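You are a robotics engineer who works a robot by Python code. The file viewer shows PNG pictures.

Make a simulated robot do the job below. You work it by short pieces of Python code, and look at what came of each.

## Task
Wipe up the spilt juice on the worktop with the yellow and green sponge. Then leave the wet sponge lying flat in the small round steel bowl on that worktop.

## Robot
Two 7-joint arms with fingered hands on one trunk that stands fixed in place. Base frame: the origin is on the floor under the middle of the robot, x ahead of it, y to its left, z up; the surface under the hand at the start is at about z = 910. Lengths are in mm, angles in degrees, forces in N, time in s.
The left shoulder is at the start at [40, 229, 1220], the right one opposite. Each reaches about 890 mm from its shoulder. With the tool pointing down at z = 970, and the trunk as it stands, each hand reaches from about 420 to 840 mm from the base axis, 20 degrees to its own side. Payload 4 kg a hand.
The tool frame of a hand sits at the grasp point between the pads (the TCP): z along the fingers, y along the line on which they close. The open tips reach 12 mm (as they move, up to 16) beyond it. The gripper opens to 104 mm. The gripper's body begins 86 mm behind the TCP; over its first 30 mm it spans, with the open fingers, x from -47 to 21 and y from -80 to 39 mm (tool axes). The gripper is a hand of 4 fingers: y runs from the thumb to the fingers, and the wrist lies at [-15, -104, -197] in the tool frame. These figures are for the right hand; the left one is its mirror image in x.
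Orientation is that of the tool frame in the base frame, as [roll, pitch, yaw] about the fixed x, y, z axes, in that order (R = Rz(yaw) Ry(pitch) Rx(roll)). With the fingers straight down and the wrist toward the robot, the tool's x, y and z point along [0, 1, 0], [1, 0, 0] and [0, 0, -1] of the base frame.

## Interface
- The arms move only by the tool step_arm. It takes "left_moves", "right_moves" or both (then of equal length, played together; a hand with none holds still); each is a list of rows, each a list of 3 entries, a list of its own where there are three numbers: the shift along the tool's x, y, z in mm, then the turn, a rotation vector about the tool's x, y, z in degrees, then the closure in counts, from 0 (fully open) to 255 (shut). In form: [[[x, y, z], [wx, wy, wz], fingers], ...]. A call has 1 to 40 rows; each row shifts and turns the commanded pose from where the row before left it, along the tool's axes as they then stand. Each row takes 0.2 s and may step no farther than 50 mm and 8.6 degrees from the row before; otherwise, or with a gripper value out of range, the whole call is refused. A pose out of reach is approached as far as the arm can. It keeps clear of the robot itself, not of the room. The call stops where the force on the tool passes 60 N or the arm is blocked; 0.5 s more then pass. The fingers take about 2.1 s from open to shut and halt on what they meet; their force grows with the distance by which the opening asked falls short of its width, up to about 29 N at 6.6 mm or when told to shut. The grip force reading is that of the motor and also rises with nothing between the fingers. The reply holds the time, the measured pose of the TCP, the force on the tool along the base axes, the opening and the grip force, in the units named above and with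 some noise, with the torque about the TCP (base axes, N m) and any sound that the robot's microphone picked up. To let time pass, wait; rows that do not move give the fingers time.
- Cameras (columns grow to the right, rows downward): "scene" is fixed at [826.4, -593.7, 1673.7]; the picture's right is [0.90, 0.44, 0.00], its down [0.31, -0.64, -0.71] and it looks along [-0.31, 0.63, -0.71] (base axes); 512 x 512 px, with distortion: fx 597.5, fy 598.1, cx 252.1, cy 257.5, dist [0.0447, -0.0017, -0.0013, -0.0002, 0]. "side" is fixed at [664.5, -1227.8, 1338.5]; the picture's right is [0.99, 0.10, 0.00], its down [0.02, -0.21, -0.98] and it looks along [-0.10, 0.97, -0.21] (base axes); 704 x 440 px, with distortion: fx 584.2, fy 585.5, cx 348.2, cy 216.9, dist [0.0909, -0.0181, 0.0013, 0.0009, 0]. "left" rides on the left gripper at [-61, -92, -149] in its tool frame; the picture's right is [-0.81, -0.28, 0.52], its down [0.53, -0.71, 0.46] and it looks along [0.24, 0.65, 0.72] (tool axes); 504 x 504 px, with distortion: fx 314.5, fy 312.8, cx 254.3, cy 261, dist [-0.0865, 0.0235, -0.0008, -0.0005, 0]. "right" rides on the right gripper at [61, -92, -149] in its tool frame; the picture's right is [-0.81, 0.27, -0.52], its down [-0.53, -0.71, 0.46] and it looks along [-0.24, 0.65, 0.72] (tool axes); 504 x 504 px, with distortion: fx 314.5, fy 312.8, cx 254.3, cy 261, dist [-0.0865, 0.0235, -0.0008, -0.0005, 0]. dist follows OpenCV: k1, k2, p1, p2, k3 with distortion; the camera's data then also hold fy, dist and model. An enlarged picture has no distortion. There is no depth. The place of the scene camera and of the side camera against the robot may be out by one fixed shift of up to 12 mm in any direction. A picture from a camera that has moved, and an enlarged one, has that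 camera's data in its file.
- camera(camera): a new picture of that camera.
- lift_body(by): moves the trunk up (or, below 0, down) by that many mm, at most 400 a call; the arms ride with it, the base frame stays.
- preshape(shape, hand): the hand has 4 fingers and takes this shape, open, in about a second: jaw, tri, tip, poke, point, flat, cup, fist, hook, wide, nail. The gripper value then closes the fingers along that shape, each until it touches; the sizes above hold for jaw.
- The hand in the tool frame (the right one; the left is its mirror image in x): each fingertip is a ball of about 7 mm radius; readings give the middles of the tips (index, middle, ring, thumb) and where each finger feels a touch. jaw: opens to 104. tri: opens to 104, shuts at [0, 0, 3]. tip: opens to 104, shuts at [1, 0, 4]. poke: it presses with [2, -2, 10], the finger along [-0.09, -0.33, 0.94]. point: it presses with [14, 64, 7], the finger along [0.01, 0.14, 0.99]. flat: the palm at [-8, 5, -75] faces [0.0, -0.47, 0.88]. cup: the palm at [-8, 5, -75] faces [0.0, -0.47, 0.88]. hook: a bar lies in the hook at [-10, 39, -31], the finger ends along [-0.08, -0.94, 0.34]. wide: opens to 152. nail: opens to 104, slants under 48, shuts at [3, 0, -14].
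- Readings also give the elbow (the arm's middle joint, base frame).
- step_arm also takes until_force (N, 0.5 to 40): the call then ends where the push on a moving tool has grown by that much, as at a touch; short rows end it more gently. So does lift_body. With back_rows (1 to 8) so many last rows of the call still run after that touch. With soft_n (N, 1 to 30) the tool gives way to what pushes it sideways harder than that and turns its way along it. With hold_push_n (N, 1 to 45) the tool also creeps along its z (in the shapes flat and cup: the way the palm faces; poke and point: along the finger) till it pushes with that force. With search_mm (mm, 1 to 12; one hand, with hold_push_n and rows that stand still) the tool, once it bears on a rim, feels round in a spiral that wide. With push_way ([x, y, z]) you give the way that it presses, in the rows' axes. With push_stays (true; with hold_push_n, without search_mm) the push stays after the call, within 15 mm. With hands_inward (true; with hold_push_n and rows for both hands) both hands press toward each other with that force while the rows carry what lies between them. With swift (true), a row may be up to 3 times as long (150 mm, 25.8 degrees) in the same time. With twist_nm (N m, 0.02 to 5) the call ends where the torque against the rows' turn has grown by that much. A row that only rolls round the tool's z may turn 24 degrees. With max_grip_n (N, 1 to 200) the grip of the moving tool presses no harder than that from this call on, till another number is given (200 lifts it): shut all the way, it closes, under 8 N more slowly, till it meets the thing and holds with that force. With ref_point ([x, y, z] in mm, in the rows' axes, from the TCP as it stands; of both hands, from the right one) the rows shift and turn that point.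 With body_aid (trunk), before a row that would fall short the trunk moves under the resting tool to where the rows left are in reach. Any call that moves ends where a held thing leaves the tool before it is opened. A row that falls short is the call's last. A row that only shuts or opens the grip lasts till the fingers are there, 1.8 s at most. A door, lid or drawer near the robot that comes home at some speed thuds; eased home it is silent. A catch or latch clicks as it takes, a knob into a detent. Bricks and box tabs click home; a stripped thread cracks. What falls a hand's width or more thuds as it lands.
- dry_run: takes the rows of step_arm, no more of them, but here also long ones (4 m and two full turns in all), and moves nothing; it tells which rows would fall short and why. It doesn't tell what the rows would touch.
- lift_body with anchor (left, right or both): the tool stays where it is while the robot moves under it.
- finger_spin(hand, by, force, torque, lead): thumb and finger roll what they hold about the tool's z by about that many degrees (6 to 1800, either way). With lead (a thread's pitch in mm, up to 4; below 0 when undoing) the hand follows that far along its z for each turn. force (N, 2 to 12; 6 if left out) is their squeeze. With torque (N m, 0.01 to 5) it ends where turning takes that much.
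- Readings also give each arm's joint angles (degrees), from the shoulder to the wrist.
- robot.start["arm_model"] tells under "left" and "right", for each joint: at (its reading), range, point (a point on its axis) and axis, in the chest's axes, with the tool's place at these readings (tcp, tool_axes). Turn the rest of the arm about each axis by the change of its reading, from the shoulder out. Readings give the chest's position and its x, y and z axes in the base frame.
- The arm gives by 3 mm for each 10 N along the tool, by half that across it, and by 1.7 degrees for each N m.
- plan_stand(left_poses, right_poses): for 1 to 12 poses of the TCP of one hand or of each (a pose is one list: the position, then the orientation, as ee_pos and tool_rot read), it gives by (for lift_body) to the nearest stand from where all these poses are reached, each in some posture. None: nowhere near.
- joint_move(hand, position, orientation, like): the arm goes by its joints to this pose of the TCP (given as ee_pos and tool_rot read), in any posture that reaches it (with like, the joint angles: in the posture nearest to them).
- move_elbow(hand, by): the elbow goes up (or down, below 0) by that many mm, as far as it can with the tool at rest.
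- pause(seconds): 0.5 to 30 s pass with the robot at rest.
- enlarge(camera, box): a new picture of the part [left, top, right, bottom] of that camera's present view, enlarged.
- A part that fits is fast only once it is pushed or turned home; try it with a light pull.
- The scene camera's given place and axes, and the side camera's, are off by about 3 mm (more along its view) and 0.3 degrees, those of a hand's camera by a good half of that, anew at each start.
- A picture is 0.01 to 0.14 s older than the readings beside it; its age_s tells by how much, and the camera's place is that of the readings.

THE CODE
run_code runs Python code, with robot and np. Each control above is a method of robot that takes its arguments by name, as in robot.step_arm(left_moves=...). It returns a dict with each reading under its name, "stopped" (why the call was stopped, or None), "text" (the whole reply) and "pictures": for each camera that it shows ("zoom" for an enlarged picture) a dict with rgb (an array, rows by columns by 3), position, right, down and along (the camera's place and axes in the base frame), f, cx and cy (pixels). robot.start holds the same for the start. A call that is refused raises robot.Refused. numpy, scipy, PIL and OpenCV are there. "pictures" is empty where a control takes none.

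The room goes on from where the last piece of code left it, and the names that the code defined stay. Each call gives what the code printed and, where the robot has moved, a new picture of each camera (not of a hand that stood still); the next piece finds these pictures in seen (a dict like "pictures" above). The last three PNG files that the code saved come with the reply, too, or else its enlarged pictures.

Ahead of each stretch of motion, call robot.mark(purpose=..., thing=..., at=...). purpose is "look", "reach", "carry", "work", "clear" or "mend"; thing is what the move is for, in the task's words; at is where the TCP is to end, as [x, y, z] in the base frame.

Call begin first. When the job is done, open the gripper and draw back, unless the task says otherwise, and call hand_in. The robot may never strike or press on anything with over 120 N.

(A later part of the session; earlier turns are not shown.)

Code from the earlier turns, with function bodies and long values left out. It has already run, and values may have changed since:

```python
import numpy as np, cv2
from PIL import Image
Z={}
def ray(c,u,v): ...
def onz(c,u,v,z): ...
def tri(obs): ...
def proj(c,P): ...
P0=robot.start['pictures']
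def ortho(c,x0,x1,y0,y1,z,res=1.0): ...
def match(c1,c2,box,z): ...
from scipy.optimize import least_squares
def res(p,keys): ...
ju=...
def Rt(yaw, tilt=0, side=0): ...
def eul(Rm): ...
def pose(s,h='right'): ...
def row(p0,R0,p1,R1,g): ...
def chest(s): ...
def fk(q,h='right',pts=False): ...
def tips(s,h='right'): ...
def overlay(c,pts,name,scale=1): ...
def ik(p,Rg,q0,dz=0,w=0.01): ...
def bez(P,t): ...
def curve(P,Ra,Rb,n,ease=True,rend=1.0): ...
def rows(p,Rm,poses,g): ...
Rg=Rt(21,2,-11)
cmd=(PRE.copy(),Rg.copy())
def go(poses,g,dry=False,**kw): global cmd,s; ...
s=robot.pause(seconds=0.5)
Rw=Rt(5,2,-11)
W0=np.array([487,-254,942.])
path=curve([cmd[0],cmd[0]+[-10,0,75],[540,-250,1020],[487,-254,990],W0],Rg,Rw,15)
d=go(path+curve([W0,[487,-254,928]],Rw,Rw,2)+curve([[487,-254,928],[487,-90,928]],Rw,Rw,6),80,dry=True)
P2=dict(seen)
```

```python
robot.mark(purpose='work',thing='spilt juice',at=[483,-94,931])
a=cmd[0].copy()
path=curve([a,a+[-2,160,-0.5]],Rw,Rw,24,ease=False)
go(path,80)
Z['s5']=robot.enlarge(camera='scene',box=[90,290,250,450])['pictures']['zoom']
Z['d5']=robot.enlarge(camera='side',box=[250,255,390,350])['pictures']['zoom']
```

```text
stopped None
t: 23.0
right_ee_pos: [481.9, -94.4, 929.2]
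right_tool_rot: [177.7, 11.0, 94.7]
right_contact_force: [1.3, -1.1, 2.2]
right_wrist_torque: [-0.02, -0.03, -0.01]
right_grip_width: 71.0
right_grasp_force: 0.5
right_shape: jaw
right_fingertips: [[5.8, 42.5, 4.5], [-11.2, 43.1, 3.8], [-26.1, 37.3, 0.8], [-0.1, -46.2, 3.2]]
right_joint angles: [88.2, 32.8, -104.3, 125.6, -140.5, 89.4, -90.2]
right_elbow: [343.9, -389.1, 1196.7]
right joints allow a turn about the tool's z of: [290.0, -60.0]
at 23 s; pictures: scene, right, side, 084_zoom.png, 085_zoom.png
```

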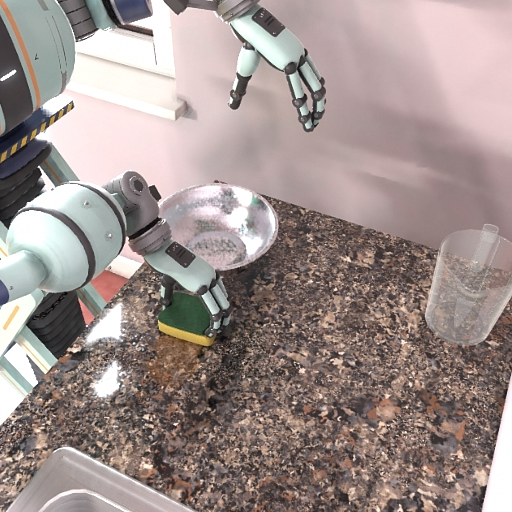

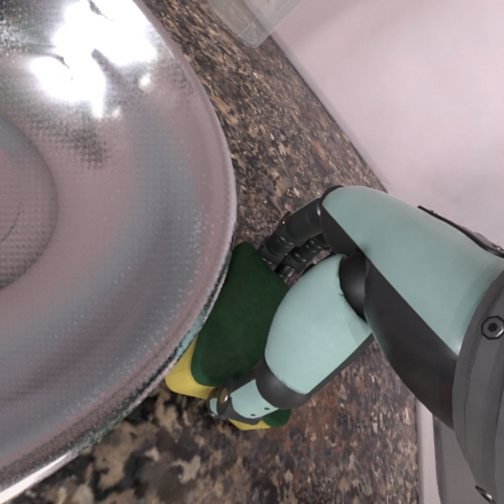

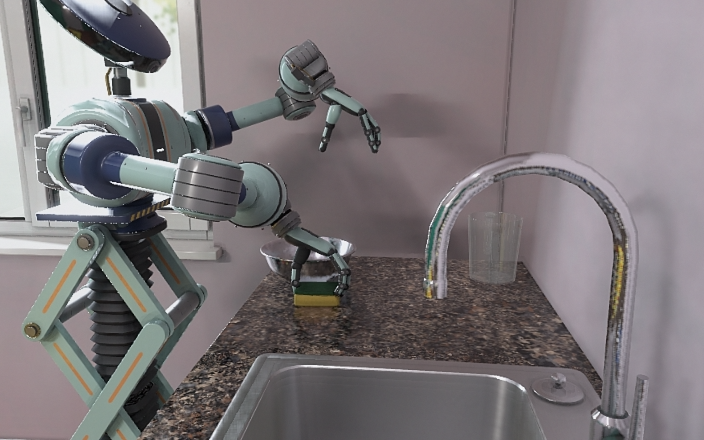

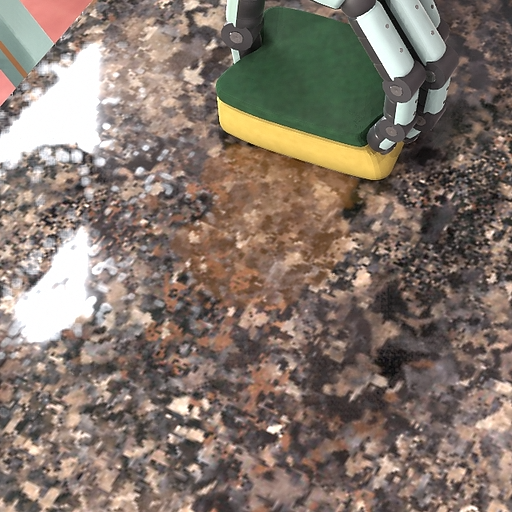

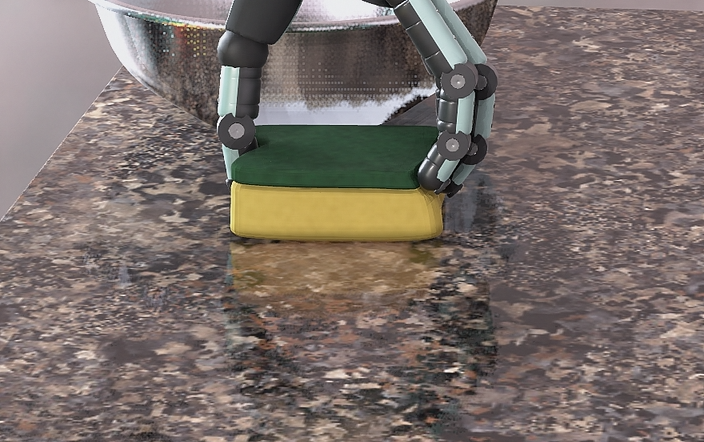

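```python
robot.mark(purpose='work',thing='spilt juice',at=[484,-250,930])
a=cmd[0].copy()
path=curve([a,a+[0,-20,-1.5]],Rw,Rw,3,ease=False)+curve([a+[0,-20,-1.5],a+[1,-158,-1.5]],Rw,Rw,23,ease=False)
go(path,80)
Z['s6']=robot.enlarge(camera='scene',box=[90,290,250,450])['pictures']['zoom']
Z['r6']=robot.enlarge(camera='right',box=[0,110,240,350])['pictures']['zoom']
```

```text
stopped None
t: 28.6
right_ee_pos: [483.9, -252.0, 932.2]
right_tool_rot: [177.7, 10.9, 94.8]
right_contact_force: [-0.4, 0.8, 2.2]
right_wrist_torque: [0.02, 0.0, 0.04]
right_grip_width: 70.9
right_grasp_force: 0.2
right_shape: jaw
right_fingertips: [[5.8, 42.5, 4.5], [-11.2, 43.1, 3.8], [-26.1, 37.3, 0.8], [-0.1, -46.2, 3.2]]
right_joint angles: [89.5, 61.7, -108.5, 131.3, -145.8, 72.6, -105.4]
right_elbow: [229.0, -519.8, 1210.1]
right joints allow a turn about the tool's z of: [300.0, -40.0]
at 29 s; pictures: scene, right, side, 088_zoom.png, 089_zoom.png
```

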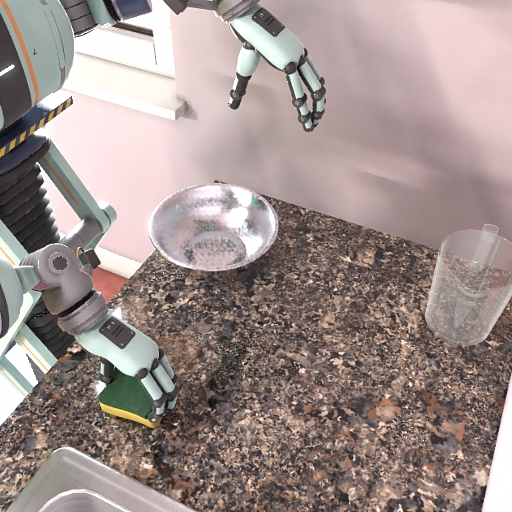

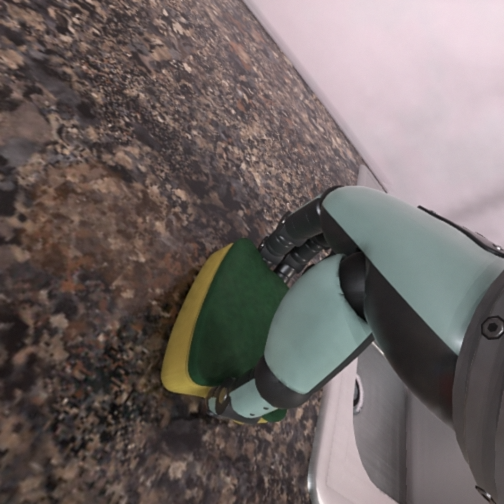

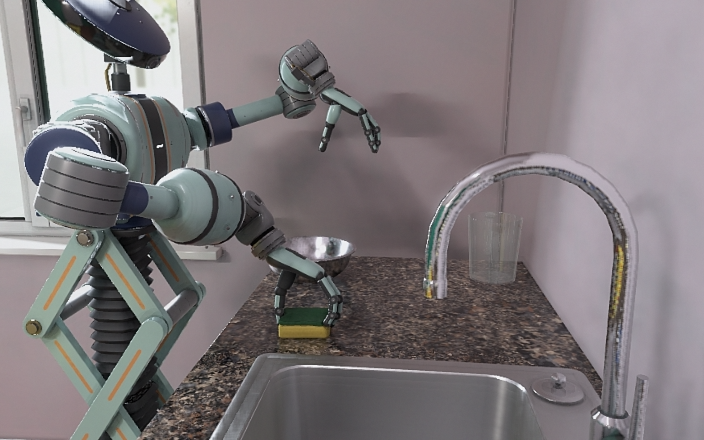

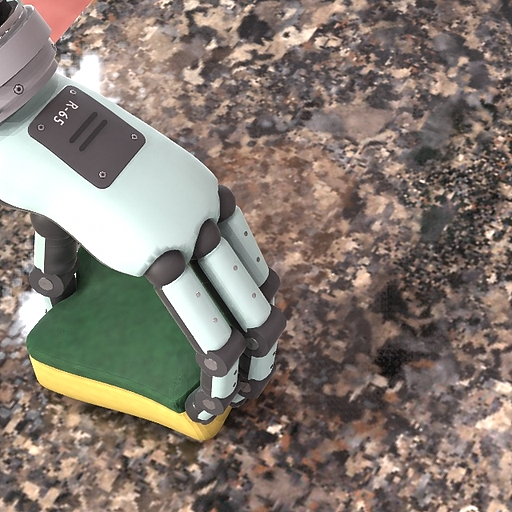

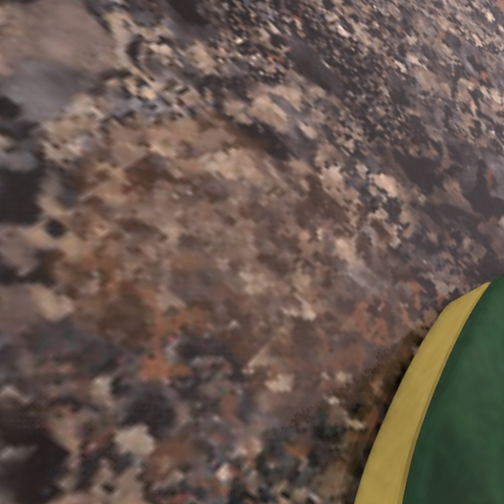

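```python
def stroke(a,b,n):
    a=np.array(a,float);b=np.array(b,float);out=[]
    for i in range(1,n+1):
        u=i/n;u=0.7*u+0.3*(3*u*u-2*u**3)
        out.append((a+(b-a)*u,Rw))
    return out
print(cmd[0])
a=cmd[0].copy()
robot.mark(purpose='work',thing='spilt juice',at=[484,-250,929])
A=a+[0,0,-2];B=A+[0,152,1]
path=stroke(a,B,19)
for i in range(3): path[i]=(np.r_[path[i][0][:2],a[2]-2*(i+1)/3],Rw)
for i in range(3,19): path[i]=(np.r_[path[i][0][:2],A[2]+(i-2)/16],Rw)
path+=stroke(B,A,20)
go(path,80)
Z['s7']=robot.enlarge(camera='scene',box=[90,290,250,450])['pictures']['zoom']
Z['r7']=robot.enlarge(camera='right',box=[0,110,240,350])['pictures']['zoom']
```

```text
[ 486. -252.  929.]
stopped None
t: 36.8
right_ee_pos: [482.9, -252.0, 928.2]
right_tool_rot: [177.7, 10.9, 94.8]
right_contact_force: [0.6, 1.3, 2.9]
right_wrist_torque: [0.03, -0.02, 0.02]
right_grip_width: 71.0
right_grasp_force: 0.9
right_shape: jaw
right_fingertips: [[5.8, 42.5, 4.5], [-11.2, 43.1, 3.8], [-26.1, 37.3, 0.8], [1.2, -45.8, 2.9]]
right_joint angles: [90.6, 61.8, -109.6, 131.5, -145.7, 72.3, -105.1]
right_elbow: [227.7, -521.7, 1213.6]
right joints allow a turn about the tool's z of: [300.0, -40.0]
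at 37 s; pictures: scene, side, 092_zoom.png, 093_zoom.png
```

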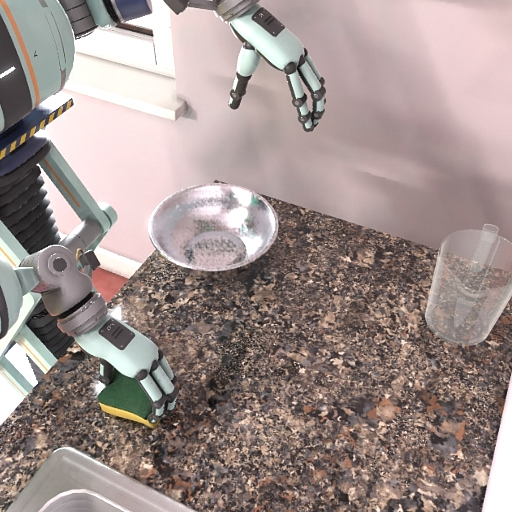

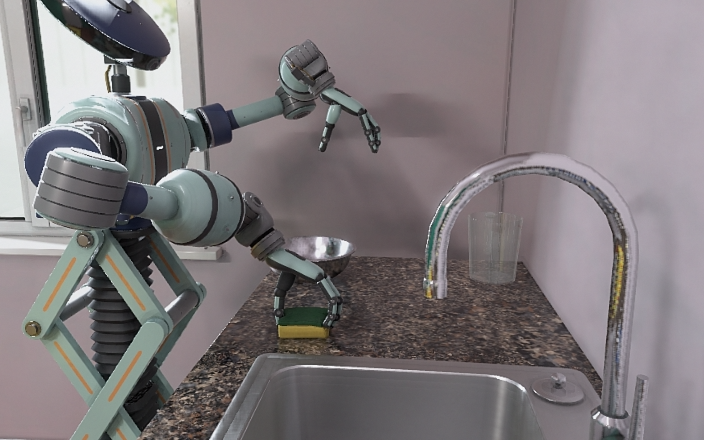

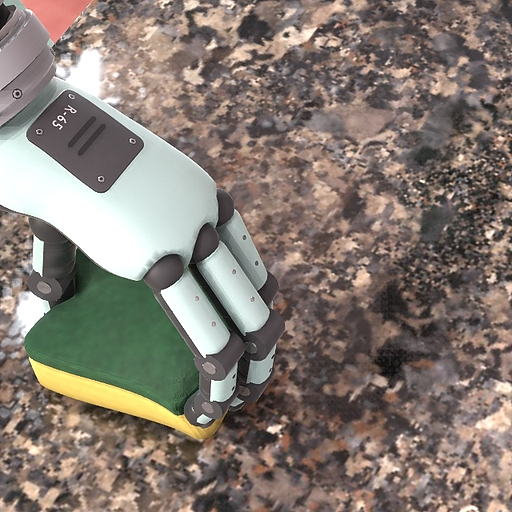

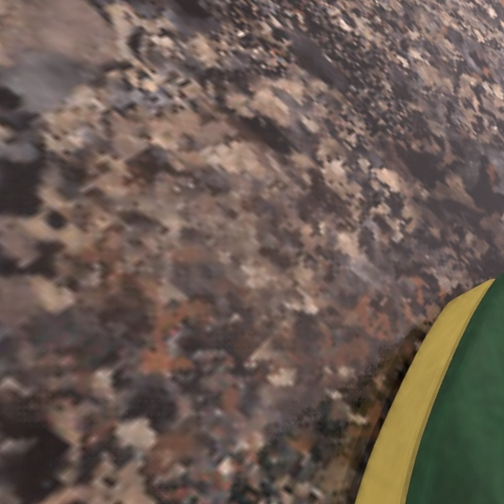

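```python
P3=robot.camera(camera='right')['pictures']['right']
box=(420,560,-225,-70)
def tint(c,z):
    o=ortho(c,*box,z,0.5).astype(float)
    b=cv2.GaussianBlur(o,(0,0),5)
    return o,(b[...,0]-b[...,2])/(b.sum(2)/3+1)
ims=[];ts=[]
for k,z in (('r6',912),('r7',912),('s5',919),('s6',919),('s7',919)):
    o,t=tint(Z[k],z);ims.append(o);ts.append(t)
    def m(x0,x1,y0,y1): return round(t[int((560-x1)*2):int((560-x0)*2),int((-70-y1)*2):int((-70-y0)*2)].mean(),3)
    print(k,m(485,510,-155,-135),m(460,510,-195,-140),m(535,555,-190,-100),m(460,510,-110,-85))
top=np.hstack(ims).astype(np.uint8)
bot=np.hstack([cv2.applyColorMap(np.clip(t*400,0,255).astype(np.uint8),cv2.COLORMAP_JET)[...,::-1] for t in ts])
Image.fromarray(np.vstack([top,bot])).save('t.png')
```

```text
r6 0.328 0.324 0.186 0.163
r7 0.265 0.252 0.186 0.161
s5 0.538 0.494 0.228 0.001
s6 0.321 0.225 0.202 0.18
s7 0.261 0.182 0.202 0.18
at 37 s; pictures: t.png
```

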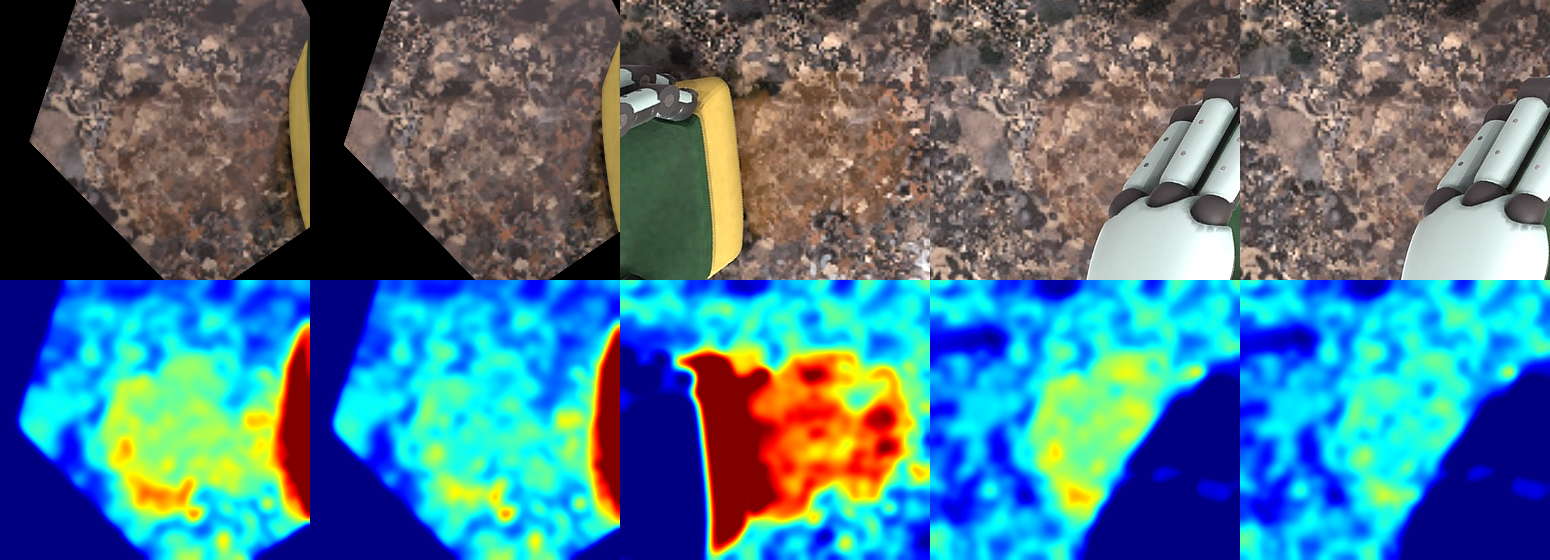

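```python
a=cmd[0].copy()
robot.mark(purpose='work',thing='spilt juice',at=[483,-96,928])
go(stroke(a,a+[0,156,1],20),80)
Z['s8']=robot.enlarge(camera='scene',box=[90,290,250,450])['pictures']['zoom']
Z['d8']=robot.enlarge(camera='side',box=[250,255,390,350])['pictures']['zoom']
box=(400,570,-310,-100)
ims=[];ts=[]
for c in (Z['s_ju'],Z['s5'],Z['s7'],Z['s8'],P0['scene']):
    o,t=tint(c,919);ims.append(o);ts.append(t)
    def m(x0,x1,y0,y1): return round(t[int((570-x1)*2):int((570-x0)*2),int((-100-y1)*2):int((-100-y0)*2)].mean(),3)
    print(m(500,520,-175,-160),m(465,510,-205,-170),m(535,555,-190,-100),m(460,510,-250,-222))
top=np.hstack(ims[1:]).astype(np.uint8)
bot=np.hstack([cv2.applyColorMap(np.clip(t*400,0,255).astype(np.uint8),cv2.COLORMAP_JET)[...,::-1] for t in ts[1:]])
Image.fromarray(np.vstack([top,bot])).save('t.png')
Image.fromarray(Z['s8']['rgb']).save('s8.png');Image.fromarray(Z['d8']['rgb']).save('d8.png')
```

```text
stopped None
t: 41.1
right_ee_pos: [483.3, -97.8, 929.8]
right_tool_rot: [177.7, 11.0, 94.7]
right_contact_force: [0.8, -0.7, 3.3]
right_wrist_torque: [-0.01, -0.01, 0.02]
right_grip_width: 70.9
right_grasp_force: 0.6
right_shape: jaw
right_fingertips: [[5.8, 42.5, 4.5], [-11.2, 43.1, 3.8], [-26.1, 37.3, 0.8], [-1.3, -45.6, 3.2]]
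right_joint angles: [87.5, 33.2, -105.0, 125.5, -141.6, 88.8, -90.1]
right_elbow: [345.3, -391.8, 1199.0]
right joints allow a turn about the tool's z of: [290.0, -60.0]
0.678 0.62 0.193 0.245
0.534 0.472 0.228 0.247
0.254 0.079 0.202 -0.029
0.271 0.282 0.229 0.248
0.809 0.818 0.204 0.25
at 41 s; pictures: scene, right, side, t.png, s8.png, d8.png
```

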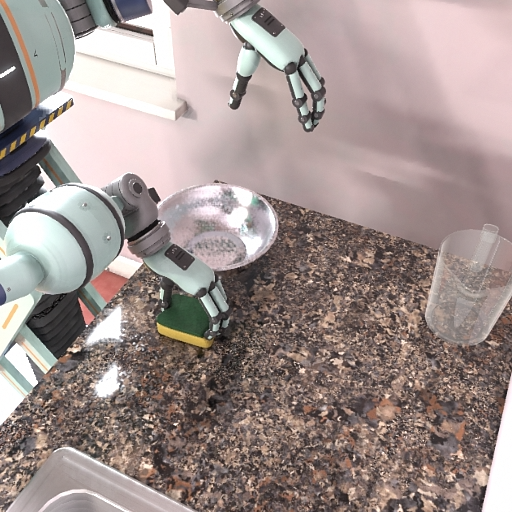

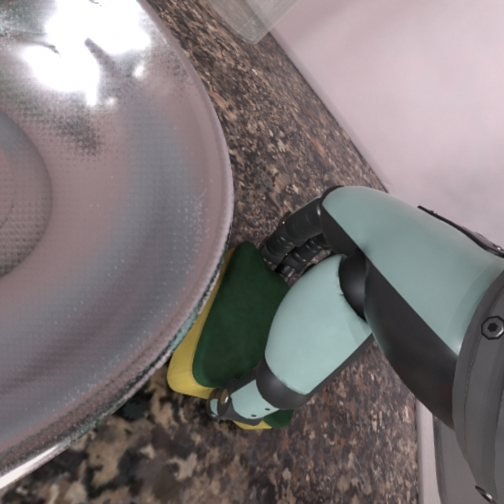

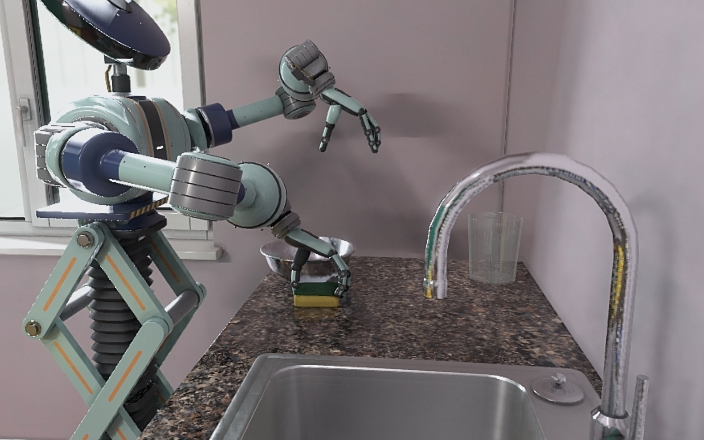

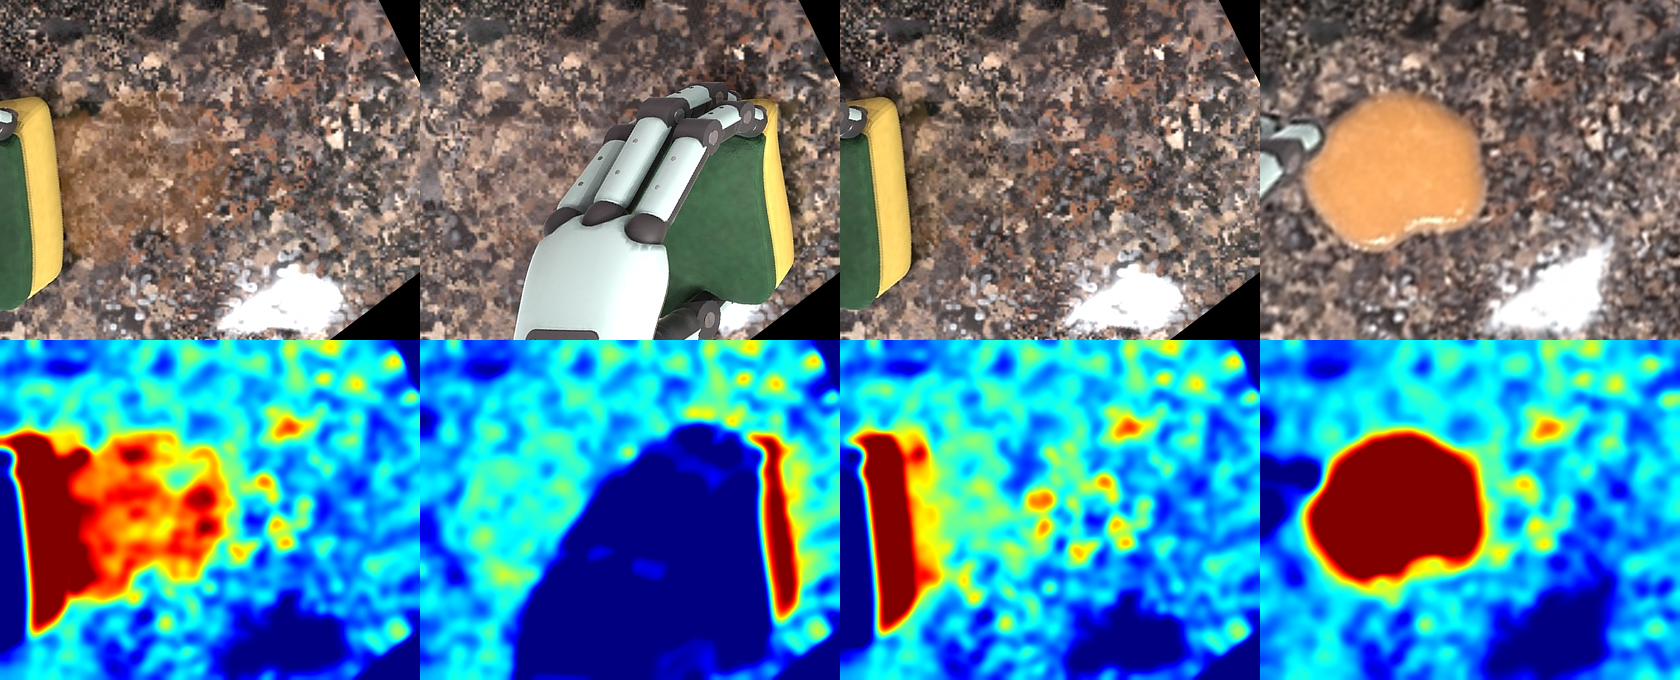

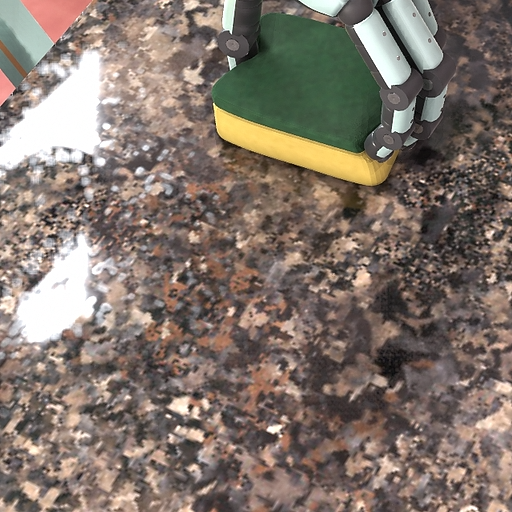

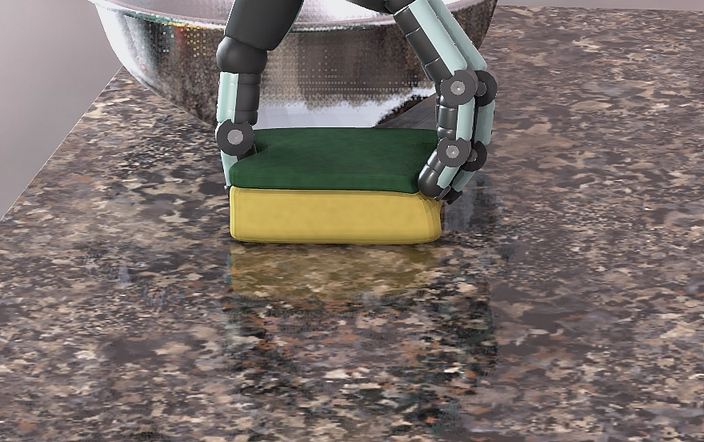

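```python
cr=seen['right']
pts=[(141,0),(180,52),(215,115),(231,175),(231,225),(218,280),(190,335),(140,387),(70,440),(5,476)]
for z in (982,986,990):
    Q=np.array([onz(cr,*q,z) for q in pts])
    r=least_squares(lambda p:np.linalg.norm(Q[:,:2]-p[:2],axis=1)-p[2],[430,60,108]);r2=least_squares(lambda p:np.linalg.norm(Q[:,:2]-p[:2],axis=1)-108.5,[430,60]);print(z,r.x,np.abs(r.fun).mean(),r2.x,np.abs(r2.fun).mean())
Rb=Rt(25,2,-11)
a=cmd[0].copy()
BO=np.array([433,62,1010.])
path=curve([a,a+[4,-14,90],[484,-100,1075],[440,45,1060],BO],Rw,Rb,14)
for p_,_ in path: print(p_, round(np.hypot(p_[0]-432,p_[1]-59)))
d=go(path+curve([BO,[433,62,932]],Rb,Rb,4),80,dry=True)
```

```text
982 [432.4  56.  102.6] 0.3938981501116487 [429.2  62.5] 1.2683923592658886
986 [429.6  52.3  97.3] 0.3734889190821121 [423.6  64.6] 2.193197935032548
990 [426.8  48.5  92. ] 0.35307968827748226 [418.   66.5] 2.9977457060455976
[486.4 -97.4 937.3] 166
[486.8 -99.  951.4] 167
[ 486.9 -100.   969.4] 168
[486.1 -98.6 990.4] 167
[ 483.6  -91.8 1012.7] 159
[ 478.4  -77.  1031.9] 144
[ 471.3  -55.4 1043.9] 121
[ 463.5  -31.3 1048.8] 96
[ 455.8   -7.5 1048.4] 71
[ 448.8   14.4 1044.2] 48
[ 442.7   33.4 1037.1] 28
[ 437.9   48.2 1028.1] 12
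[ 434.6   57.7 1018.2] 3
[ 433.   62. 1010.] 3
every row is in reach
right fingertips at the last pose, as now bent (base frame): [[466.0, 83.0, 929.0], [474.0, 69.0, 932.0], [476.0, 53.0, 939.0], [389.0, 40.0, 928.0]]
at 41 s; pictures: scene, side
```

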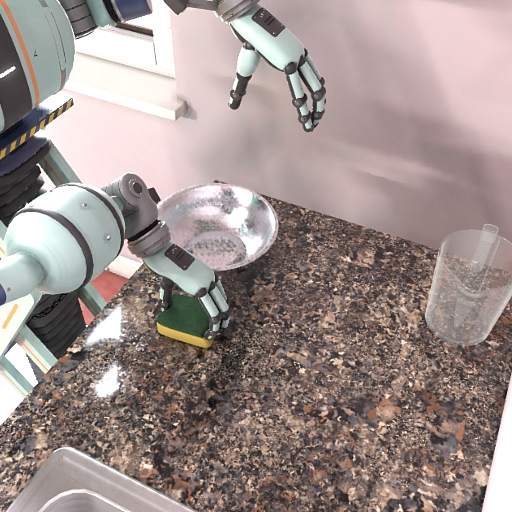

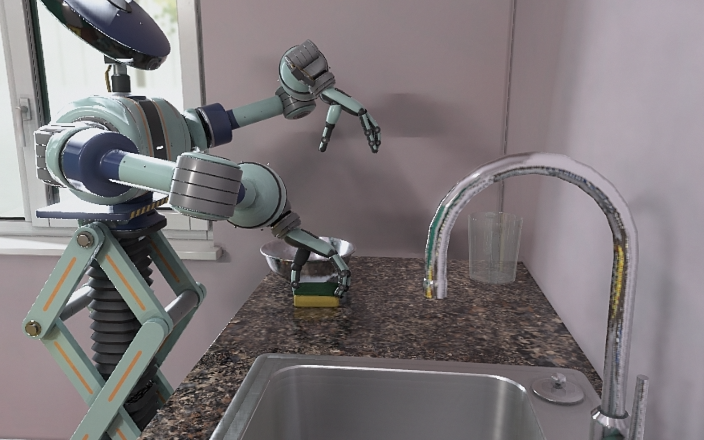

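```python
BO=np.array([434,63,985.])
path=curve([a,a+[4,-14,90],[484,-100,1070],[434,66,1085],BO],Rw,Rb,15,rend=0.85)
for p_,_ in path: print(p_, round(np.hypot(p_[0]-434,p_[1]-60)))
robot.mark(purpose='carry',thing='wet sponge to the small round steel bowl',at=[433,63,936])
go(path,80)
Z['s9']=robot.enlarge(camera='scene',box=[130,150,300,320])['pictures']['zoom']
Z['s10']=robot.enlarge(camera='scene',box=[90,290,250,450])['pictures']['zoom']
Z['d9']=robot.enlarge(camera='side',box=[240,200,380,335])['pictures']['zoom']
```

```text
[486.4 -97.4 937.4] 166
[486.8 -99.  951.2] 167
[486.8 -99.8 969. ] 168
[486.  -98.1 989.8] 166
[ 483.4  -91.  1011.7] 159
[ 478.4  -76.3 1031.2] 143
[ 471.5  -55.2 1044.7] 121
[ 463.7  -30.9 1051.6] 96
[ 455.9   -6.1 1052.5] 70
[ 448.6   17.3 1047.8] 45
[ 442.3   37.4 1037.9] 24
[ 437.7   51.9 1023.7] 9
[ 435.2   59.9 1008.1] 1
[434.2  62.7 994.5] 3
[434.  63. 985.] 3
stopped None
t: 44.5
right_ee_pos: [429.9, 63.1, 986.3]
right_tool_rot: [177.5, 10.8, 114.5]
right_contact_force: [-0.1, 0.6, 0.3]
right_wrist_torque: [0.04, 0.01, -0.01]
right_grip_width: 71.0
right_grasp_force: 0.3
right_shape: jaw
right_fingertips: [[5.8, 42.5, 4.5], [-11.2, 43.1, 3.8], [-28.1, 36.9, -0.8], [0.4, -46.4, 2.6]]
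right_joint angles: [93.4, 11.2, -99.6, 122.0, -132.8, 88.9, -93.9]
right_elbow: [384.4, -267.1, 1233.4]
right joints allow a turn about the tool's z of: [100.0, -50.0]
at 45 s; pictures: scene, right, side, 103_zoom.png, 104_zoom.png, 105_zoom.png
```

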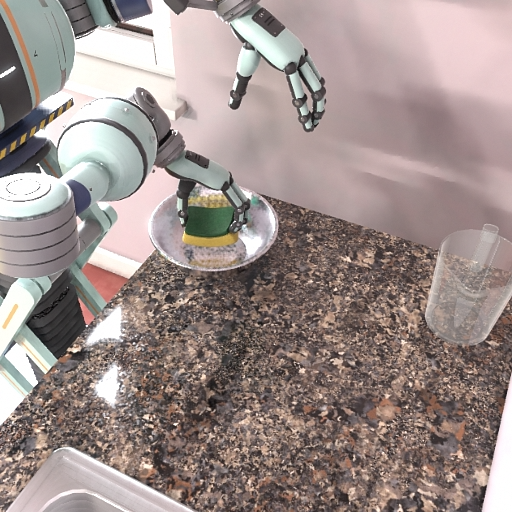

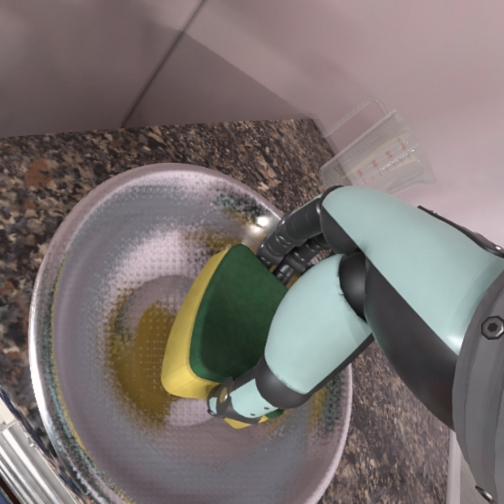

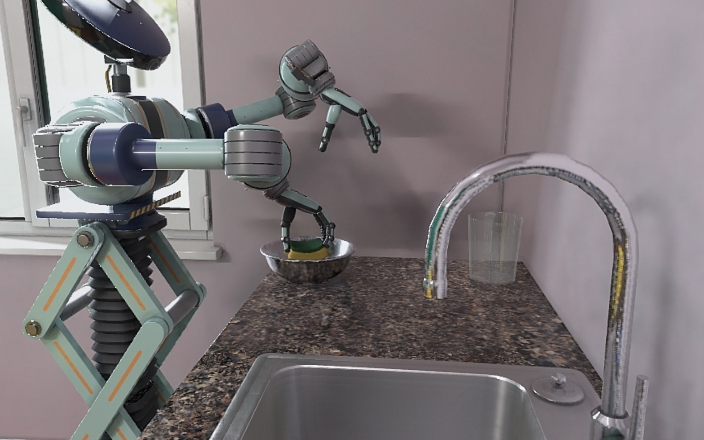

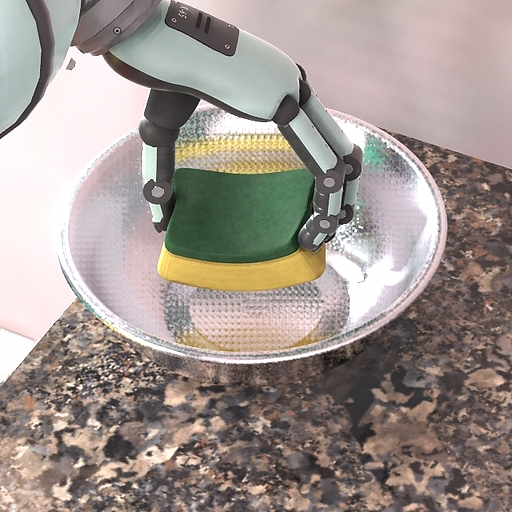

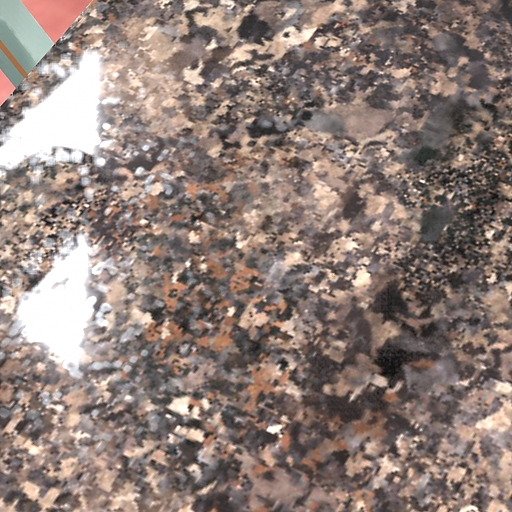

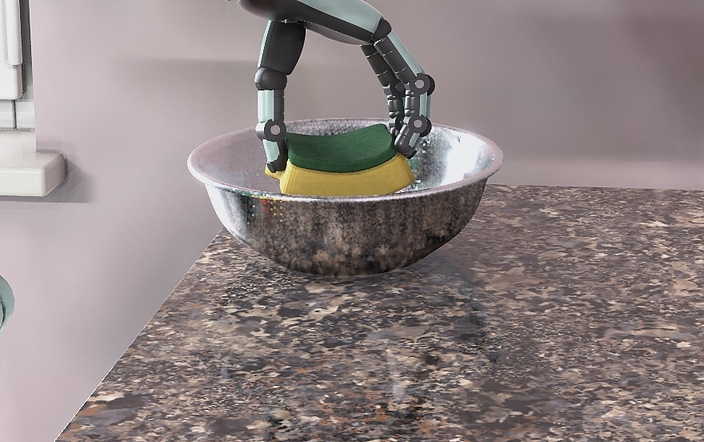

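```python
box=(400,570,-310,-60)
T={k:tint(Z[k],919) for k in ('s6','s7','s10')}
for k,(o,t) in T.items():
    def m(x0,x1,y0,y1): return round(t[int((570-x1)*2):int((570-x0)*2),int((-60-y1)*2):int((-60-y0)*2)].mean(),3)
    print(k,m(485,510,-155,-135),m(455,480,-142,-130),m(500,520,-175,-160),m(535,555,-190,-100),m(460,510,-110,-85))
top=np.hstack([T[k][0] for k in T]).astype(np.uint8)
bot=np.hstack([cv2.applyColorMap(np.clip(T[k][1]*400,0,255).astype(np.uint8),cv2.COLORMAP_JET)[...,::-1] for k in T])
Image.fromarray(np.vstack([top,bot])).save('t.png')
```

```text
s6 0.321 0.357 0.34 0.202 0.18
s7 0.261 0.277 0.254 0.202 0.18
s10 0.228 0.267 0.217 0.197 0.172
at 45 s; pictures: t.png
```

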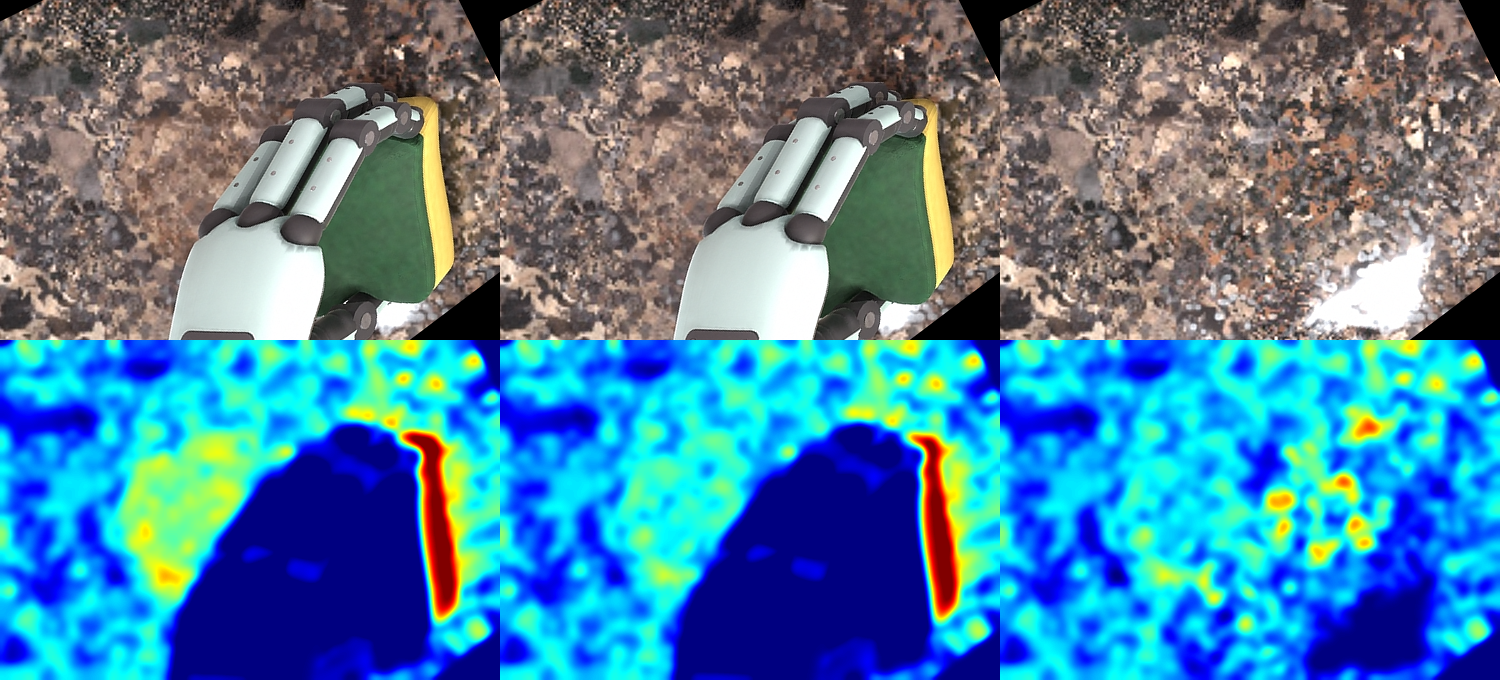

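```python
Z['s11']=robot.enlarge(camera='scene',box=[130,315,220,405])['pictures']['zoom']
Jo=np.array([onz(Z['s_ju'],*q,919) for q in ju])
poly=np.c_[(-60-Jo[:,1])*2,(570-Jo[:,0])*2].astype(np.int32)
mask=np.zeros(T['s10'][0].shape[:2],np.uint8);cv2.fillPoly(mask,[poly],1)
din=cv2.distanceTransform(mask,cv2.DIST_L2,5)/2;dout=cv2.distanceTransform(1-mask,cv2.DIST_L2,5)/2
sd=dout-din
o7=T['s7'][0]
yy,xx=np.mgrid[:mask.shape[0],:mask.shape[1]]
vis=(xx<300-(yy-100)*0.62-12)
np.set_printoptions(precision=3,suppress=True)
for k in ('s6','s7','s10'):
    o=T[k][0];rb=o[...,0]-o[...,2];lum=o.mean(2);out=[]
    for a_,b_ in ((-30,-15),(-15,-8),(-8,-2),(2,8),(8,15),(15,30)):
        m=(sd>a_)&(sd<=b_)&vis
        out.append((round(np.percentile(rb[m],3),1),round(np.percentile(rb[m],15),1),round(np.median(rb[m]/lum[m]),3)))
    print(k,np.array(out).tolist())
o=T['s10'][0];rb=o[...,0]-o[...,2];lum=o.mean(2);out=[]
for a_,b_ in ((-45,-30),(-30,-15),(-15,-8),(-8,-2),(2,8),(8,15),(15,30)):
    m=(sd>a_)&(sd<=b_);out.append((round(np.percentile(rb[m],3),1),round(np.percentile(rb[m],15),1),round(np.median(rb[m]/lum[m]),3)))
print('all',np.array(out).tolist())
def g(k): 
    o=cv2.GaussianBlur(T[k][0],(0,0),3);return (o[...,0]-o[...,2])/(o.mean(2)+1)
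D=[g('s6')-g('s10'),g('s7')-g('s10')]
Image.fromarray(np.hstack([cv2.applyColorMap(np.clip(60+d*1200,0,255).astype(np.uint8),cv2.COLORMAP_JET)[...,::-1] for d in D])).save('d.png')
Image.fromarray(Z['s11']['rgb']).save('s11.png')
np.set_printoptions(precision=1,suppress=True)
```

```text
s6 [[-5.0, 29.0, 0.316], [6.0, 29.0, 0.323], [8.0, 29.0, 0.345], [8.0, 13.0, 0.237], [6.0, 12.0, 0.218], [6.0, 10.0, 0.205]]
s7 [[12.0, 19.0, 0.249], [8.0, 18.0, 0.252], [12.0, 19.0, 0.278], [8.0, 13.0, 0.22], [7.0, 12.0, 0.215], [6.0, 10.0, 0.205]]
s10 [[7.0, 16.0, 0.219], [4.0, 12.0, 0.219], [4.0, 15.0, 0.251], [6.0, 11.0, 0.2], [2.0, 10.0, 0.204], [2.0, 8.0, 0.202]]
all [[13.0, 19.0, 0.235], [5.0, 14.0, 0.219], [5.0, 13.0, 0.233], [2.0, 11.0, 0.24], [3.0, 10.0, 0.204], [1.0, 9.0, 0.206], [1.0, 8.0, 0.199]]
at 45 s; pictures: d.png, s11.png
```

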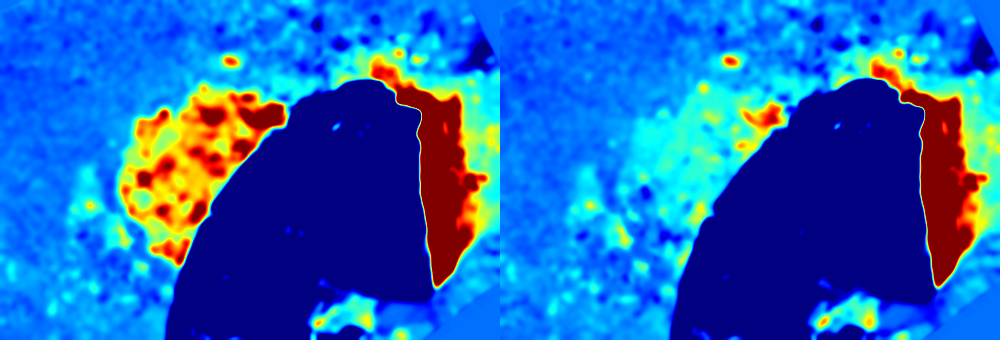

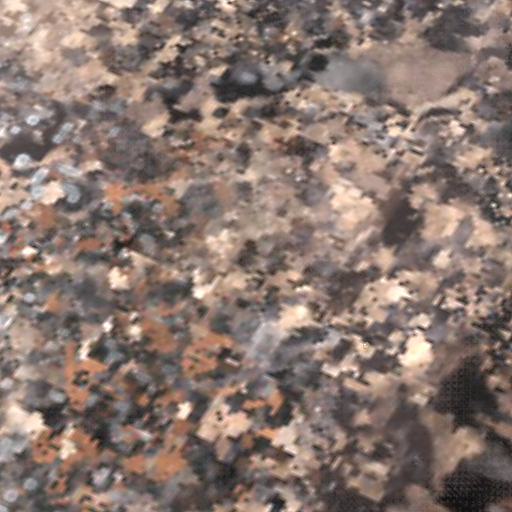

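```python
Z['s12']=robot.enlarge(camera='scene',box=[90,290,250,450])['pictures']['zoom']
def feats(o):
    R_,G_,B_=[o[...,i] for i in range(3)];L_=o.mean(2)
    return G_-B_,np.stack([R_-G_,L_,L_**2/255,(R_-G_)**2/50,(R_-G_)*L_/255,np.ones_like(L_)],-1)
outs=[];imgs={'s5':tint(Z['s5'],919)[0],'s6':T['s6'][0],'s7':T['s7'][0],'s10':(T['s10'][0]+tint(Z['s12'],919)[0])/2}
o=cv2.GaussianBlur(imgs['s10'],(0,0),1.5);y_,X_=feats(o)
ok=(sd>4)&(sd<45)&(o.max(2)<235)&(o.min(2)>15)
w=np.linalg.lstsq(X_[ok],y_[ok],rcond=None)[0]
for k,o in imgs.items():
    o=cv2.GaussianBlur(o,(0,0),1.5);y_,X_=feats(o);r_=y_-X_@w
    vv=vis if k in('s6','s7') else ((xx>215) if k=='s5' else np.ones_like(vis))
    print(k,[round(float(np.median(r_[(sd>a_)&(sd<=b_)&vv])),2) for a_,b_ in ((-30,-15),(-15,-8),(-8,-2),(2,8),(8,15),(15,30))])
    outs.append(cv2.applyColorMap(np.clip(90+cv2.GaussianBlur(r_,(0,0),4)*25,0,255).astype(np.uint8),cv2.COLORMAP_JET)[...,::-1].copy())
    if k=='s10': print([round(float(np.median(r_[(sd>a_)&(sd<=b_)&vis])),2) for a_,b_ in ((-30,-15),(-15,-8),(-8,-2),(2,8),(8,15),(15,30))])
Image.fromarray(np.vstack([np.hstack(outs[:2]),np.hstack(outs[2:])])).save('d.png')
```

```text
s5 [5.91, 6.39, 4.94, 1.04, -0.54, -0.27]
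s6 [-0.03, 0.16, 0.48, -0.6, -0.79, -1.23]
s7 [-1.18, -1.03, -0.61, -1.11, -0.81, -1.23]
s10 [0.42, 0.25, 0.54, 0.14, 0.16, -0.15]
[-0.15, -0.25, 0.22, -0.03, 0.1, -0.33]
at 45 s; pictures: d.png
```

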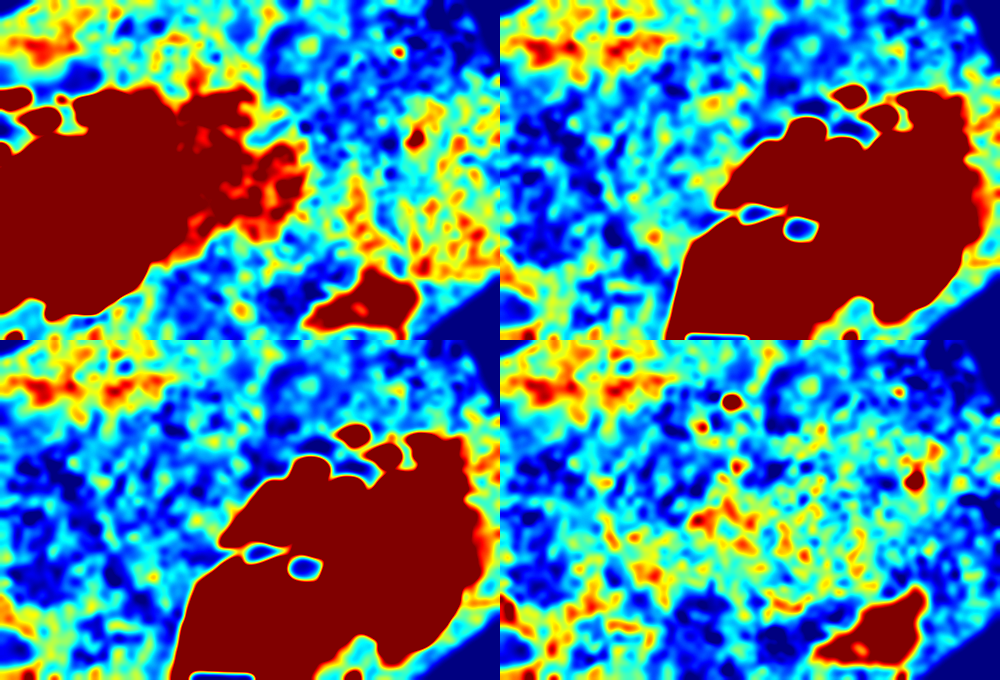

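```python
cs_=robot.camera(camera='scene')['pictures']['scene']
O=ortho(cs_,300,950,-400,260,919).mean(2).astype(np.float32)
def hp(a): return cv2.GaussianBlur(a,(0,0),1.2)-cv2.GaussianBlur(a,(0,0),10)
H=hp(O)
t_=H[950-530:950-440,260+120:260+215]
for k in range(4):
    for fl in (0,1):
        tt=np.ascontiguousarray(np.rot90(t_[:,::-1] if fl else t_,k))
        r=cv2.matchTemplate(H,tt,cv2.TM_CCOEFF_NORMED)
        if k==0 and not fl: r[950-530-15:950-530+15,380-15:380+15]=0
        _,m,_,l=cv2.minMaxLoc(r);print(k,fl,round(m,2),950-l[1]-45,260-l[0]-47)
```

```text
0 0 0.33 894 -341
0 1 0.34 890 -342
1 0 0.23 497 26
1 1 0.24 899 -341
2 0 0.23 632 -247
2 1 0.28 903 -336
3 0 0.22 515 -318
3 1 0.23 513 -143
at 45 s; pictures: none, as the robot has not moved
```

```python
robot.mark(purpose='carry',thing='wet sponge to the small round steel bowl',at=[432,63,936])
a=cmd[0].copy()
go(curve([a,a+[2,0,-15],a+[2,0,-50]],Rb,Rb,6),80,until_force=3)
Z['s9']=robot.enlarge(camera='scene',box=[130,150,300,320])['pictures']['zoom']
```

```text
stopped None
t: 47.0
right_ee_pos: [433.1, 62.2, 935.8]
right_tool_rot: [177.5, 10.9, 114.6]
right_contact_force: [-0.2, -0.3, 0.7]
right_wrist_torque: [0.0, -0.03, -0.02]
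right_grip_width: 71.0
right_grasp_force: 0.7
right_shape: jaw
right_fingertips: [[5.8, 42.5, 4.5], [-11.2, 43.1, 3.8], [-28.1, 36.9, -0.8], [0.4, -46.4, 2.6]]
right_joint angles: [88.9, 10.7, -104.8, 119.7, -139.6, 86.1, -92.4]
right_elbow: [386.5, -261.1, 1206.6]
right joints allow a turn about the tool's z of: [120.0, -60.0]
at 47 s; pictures: scene, right, side, 111_zoom.png
```

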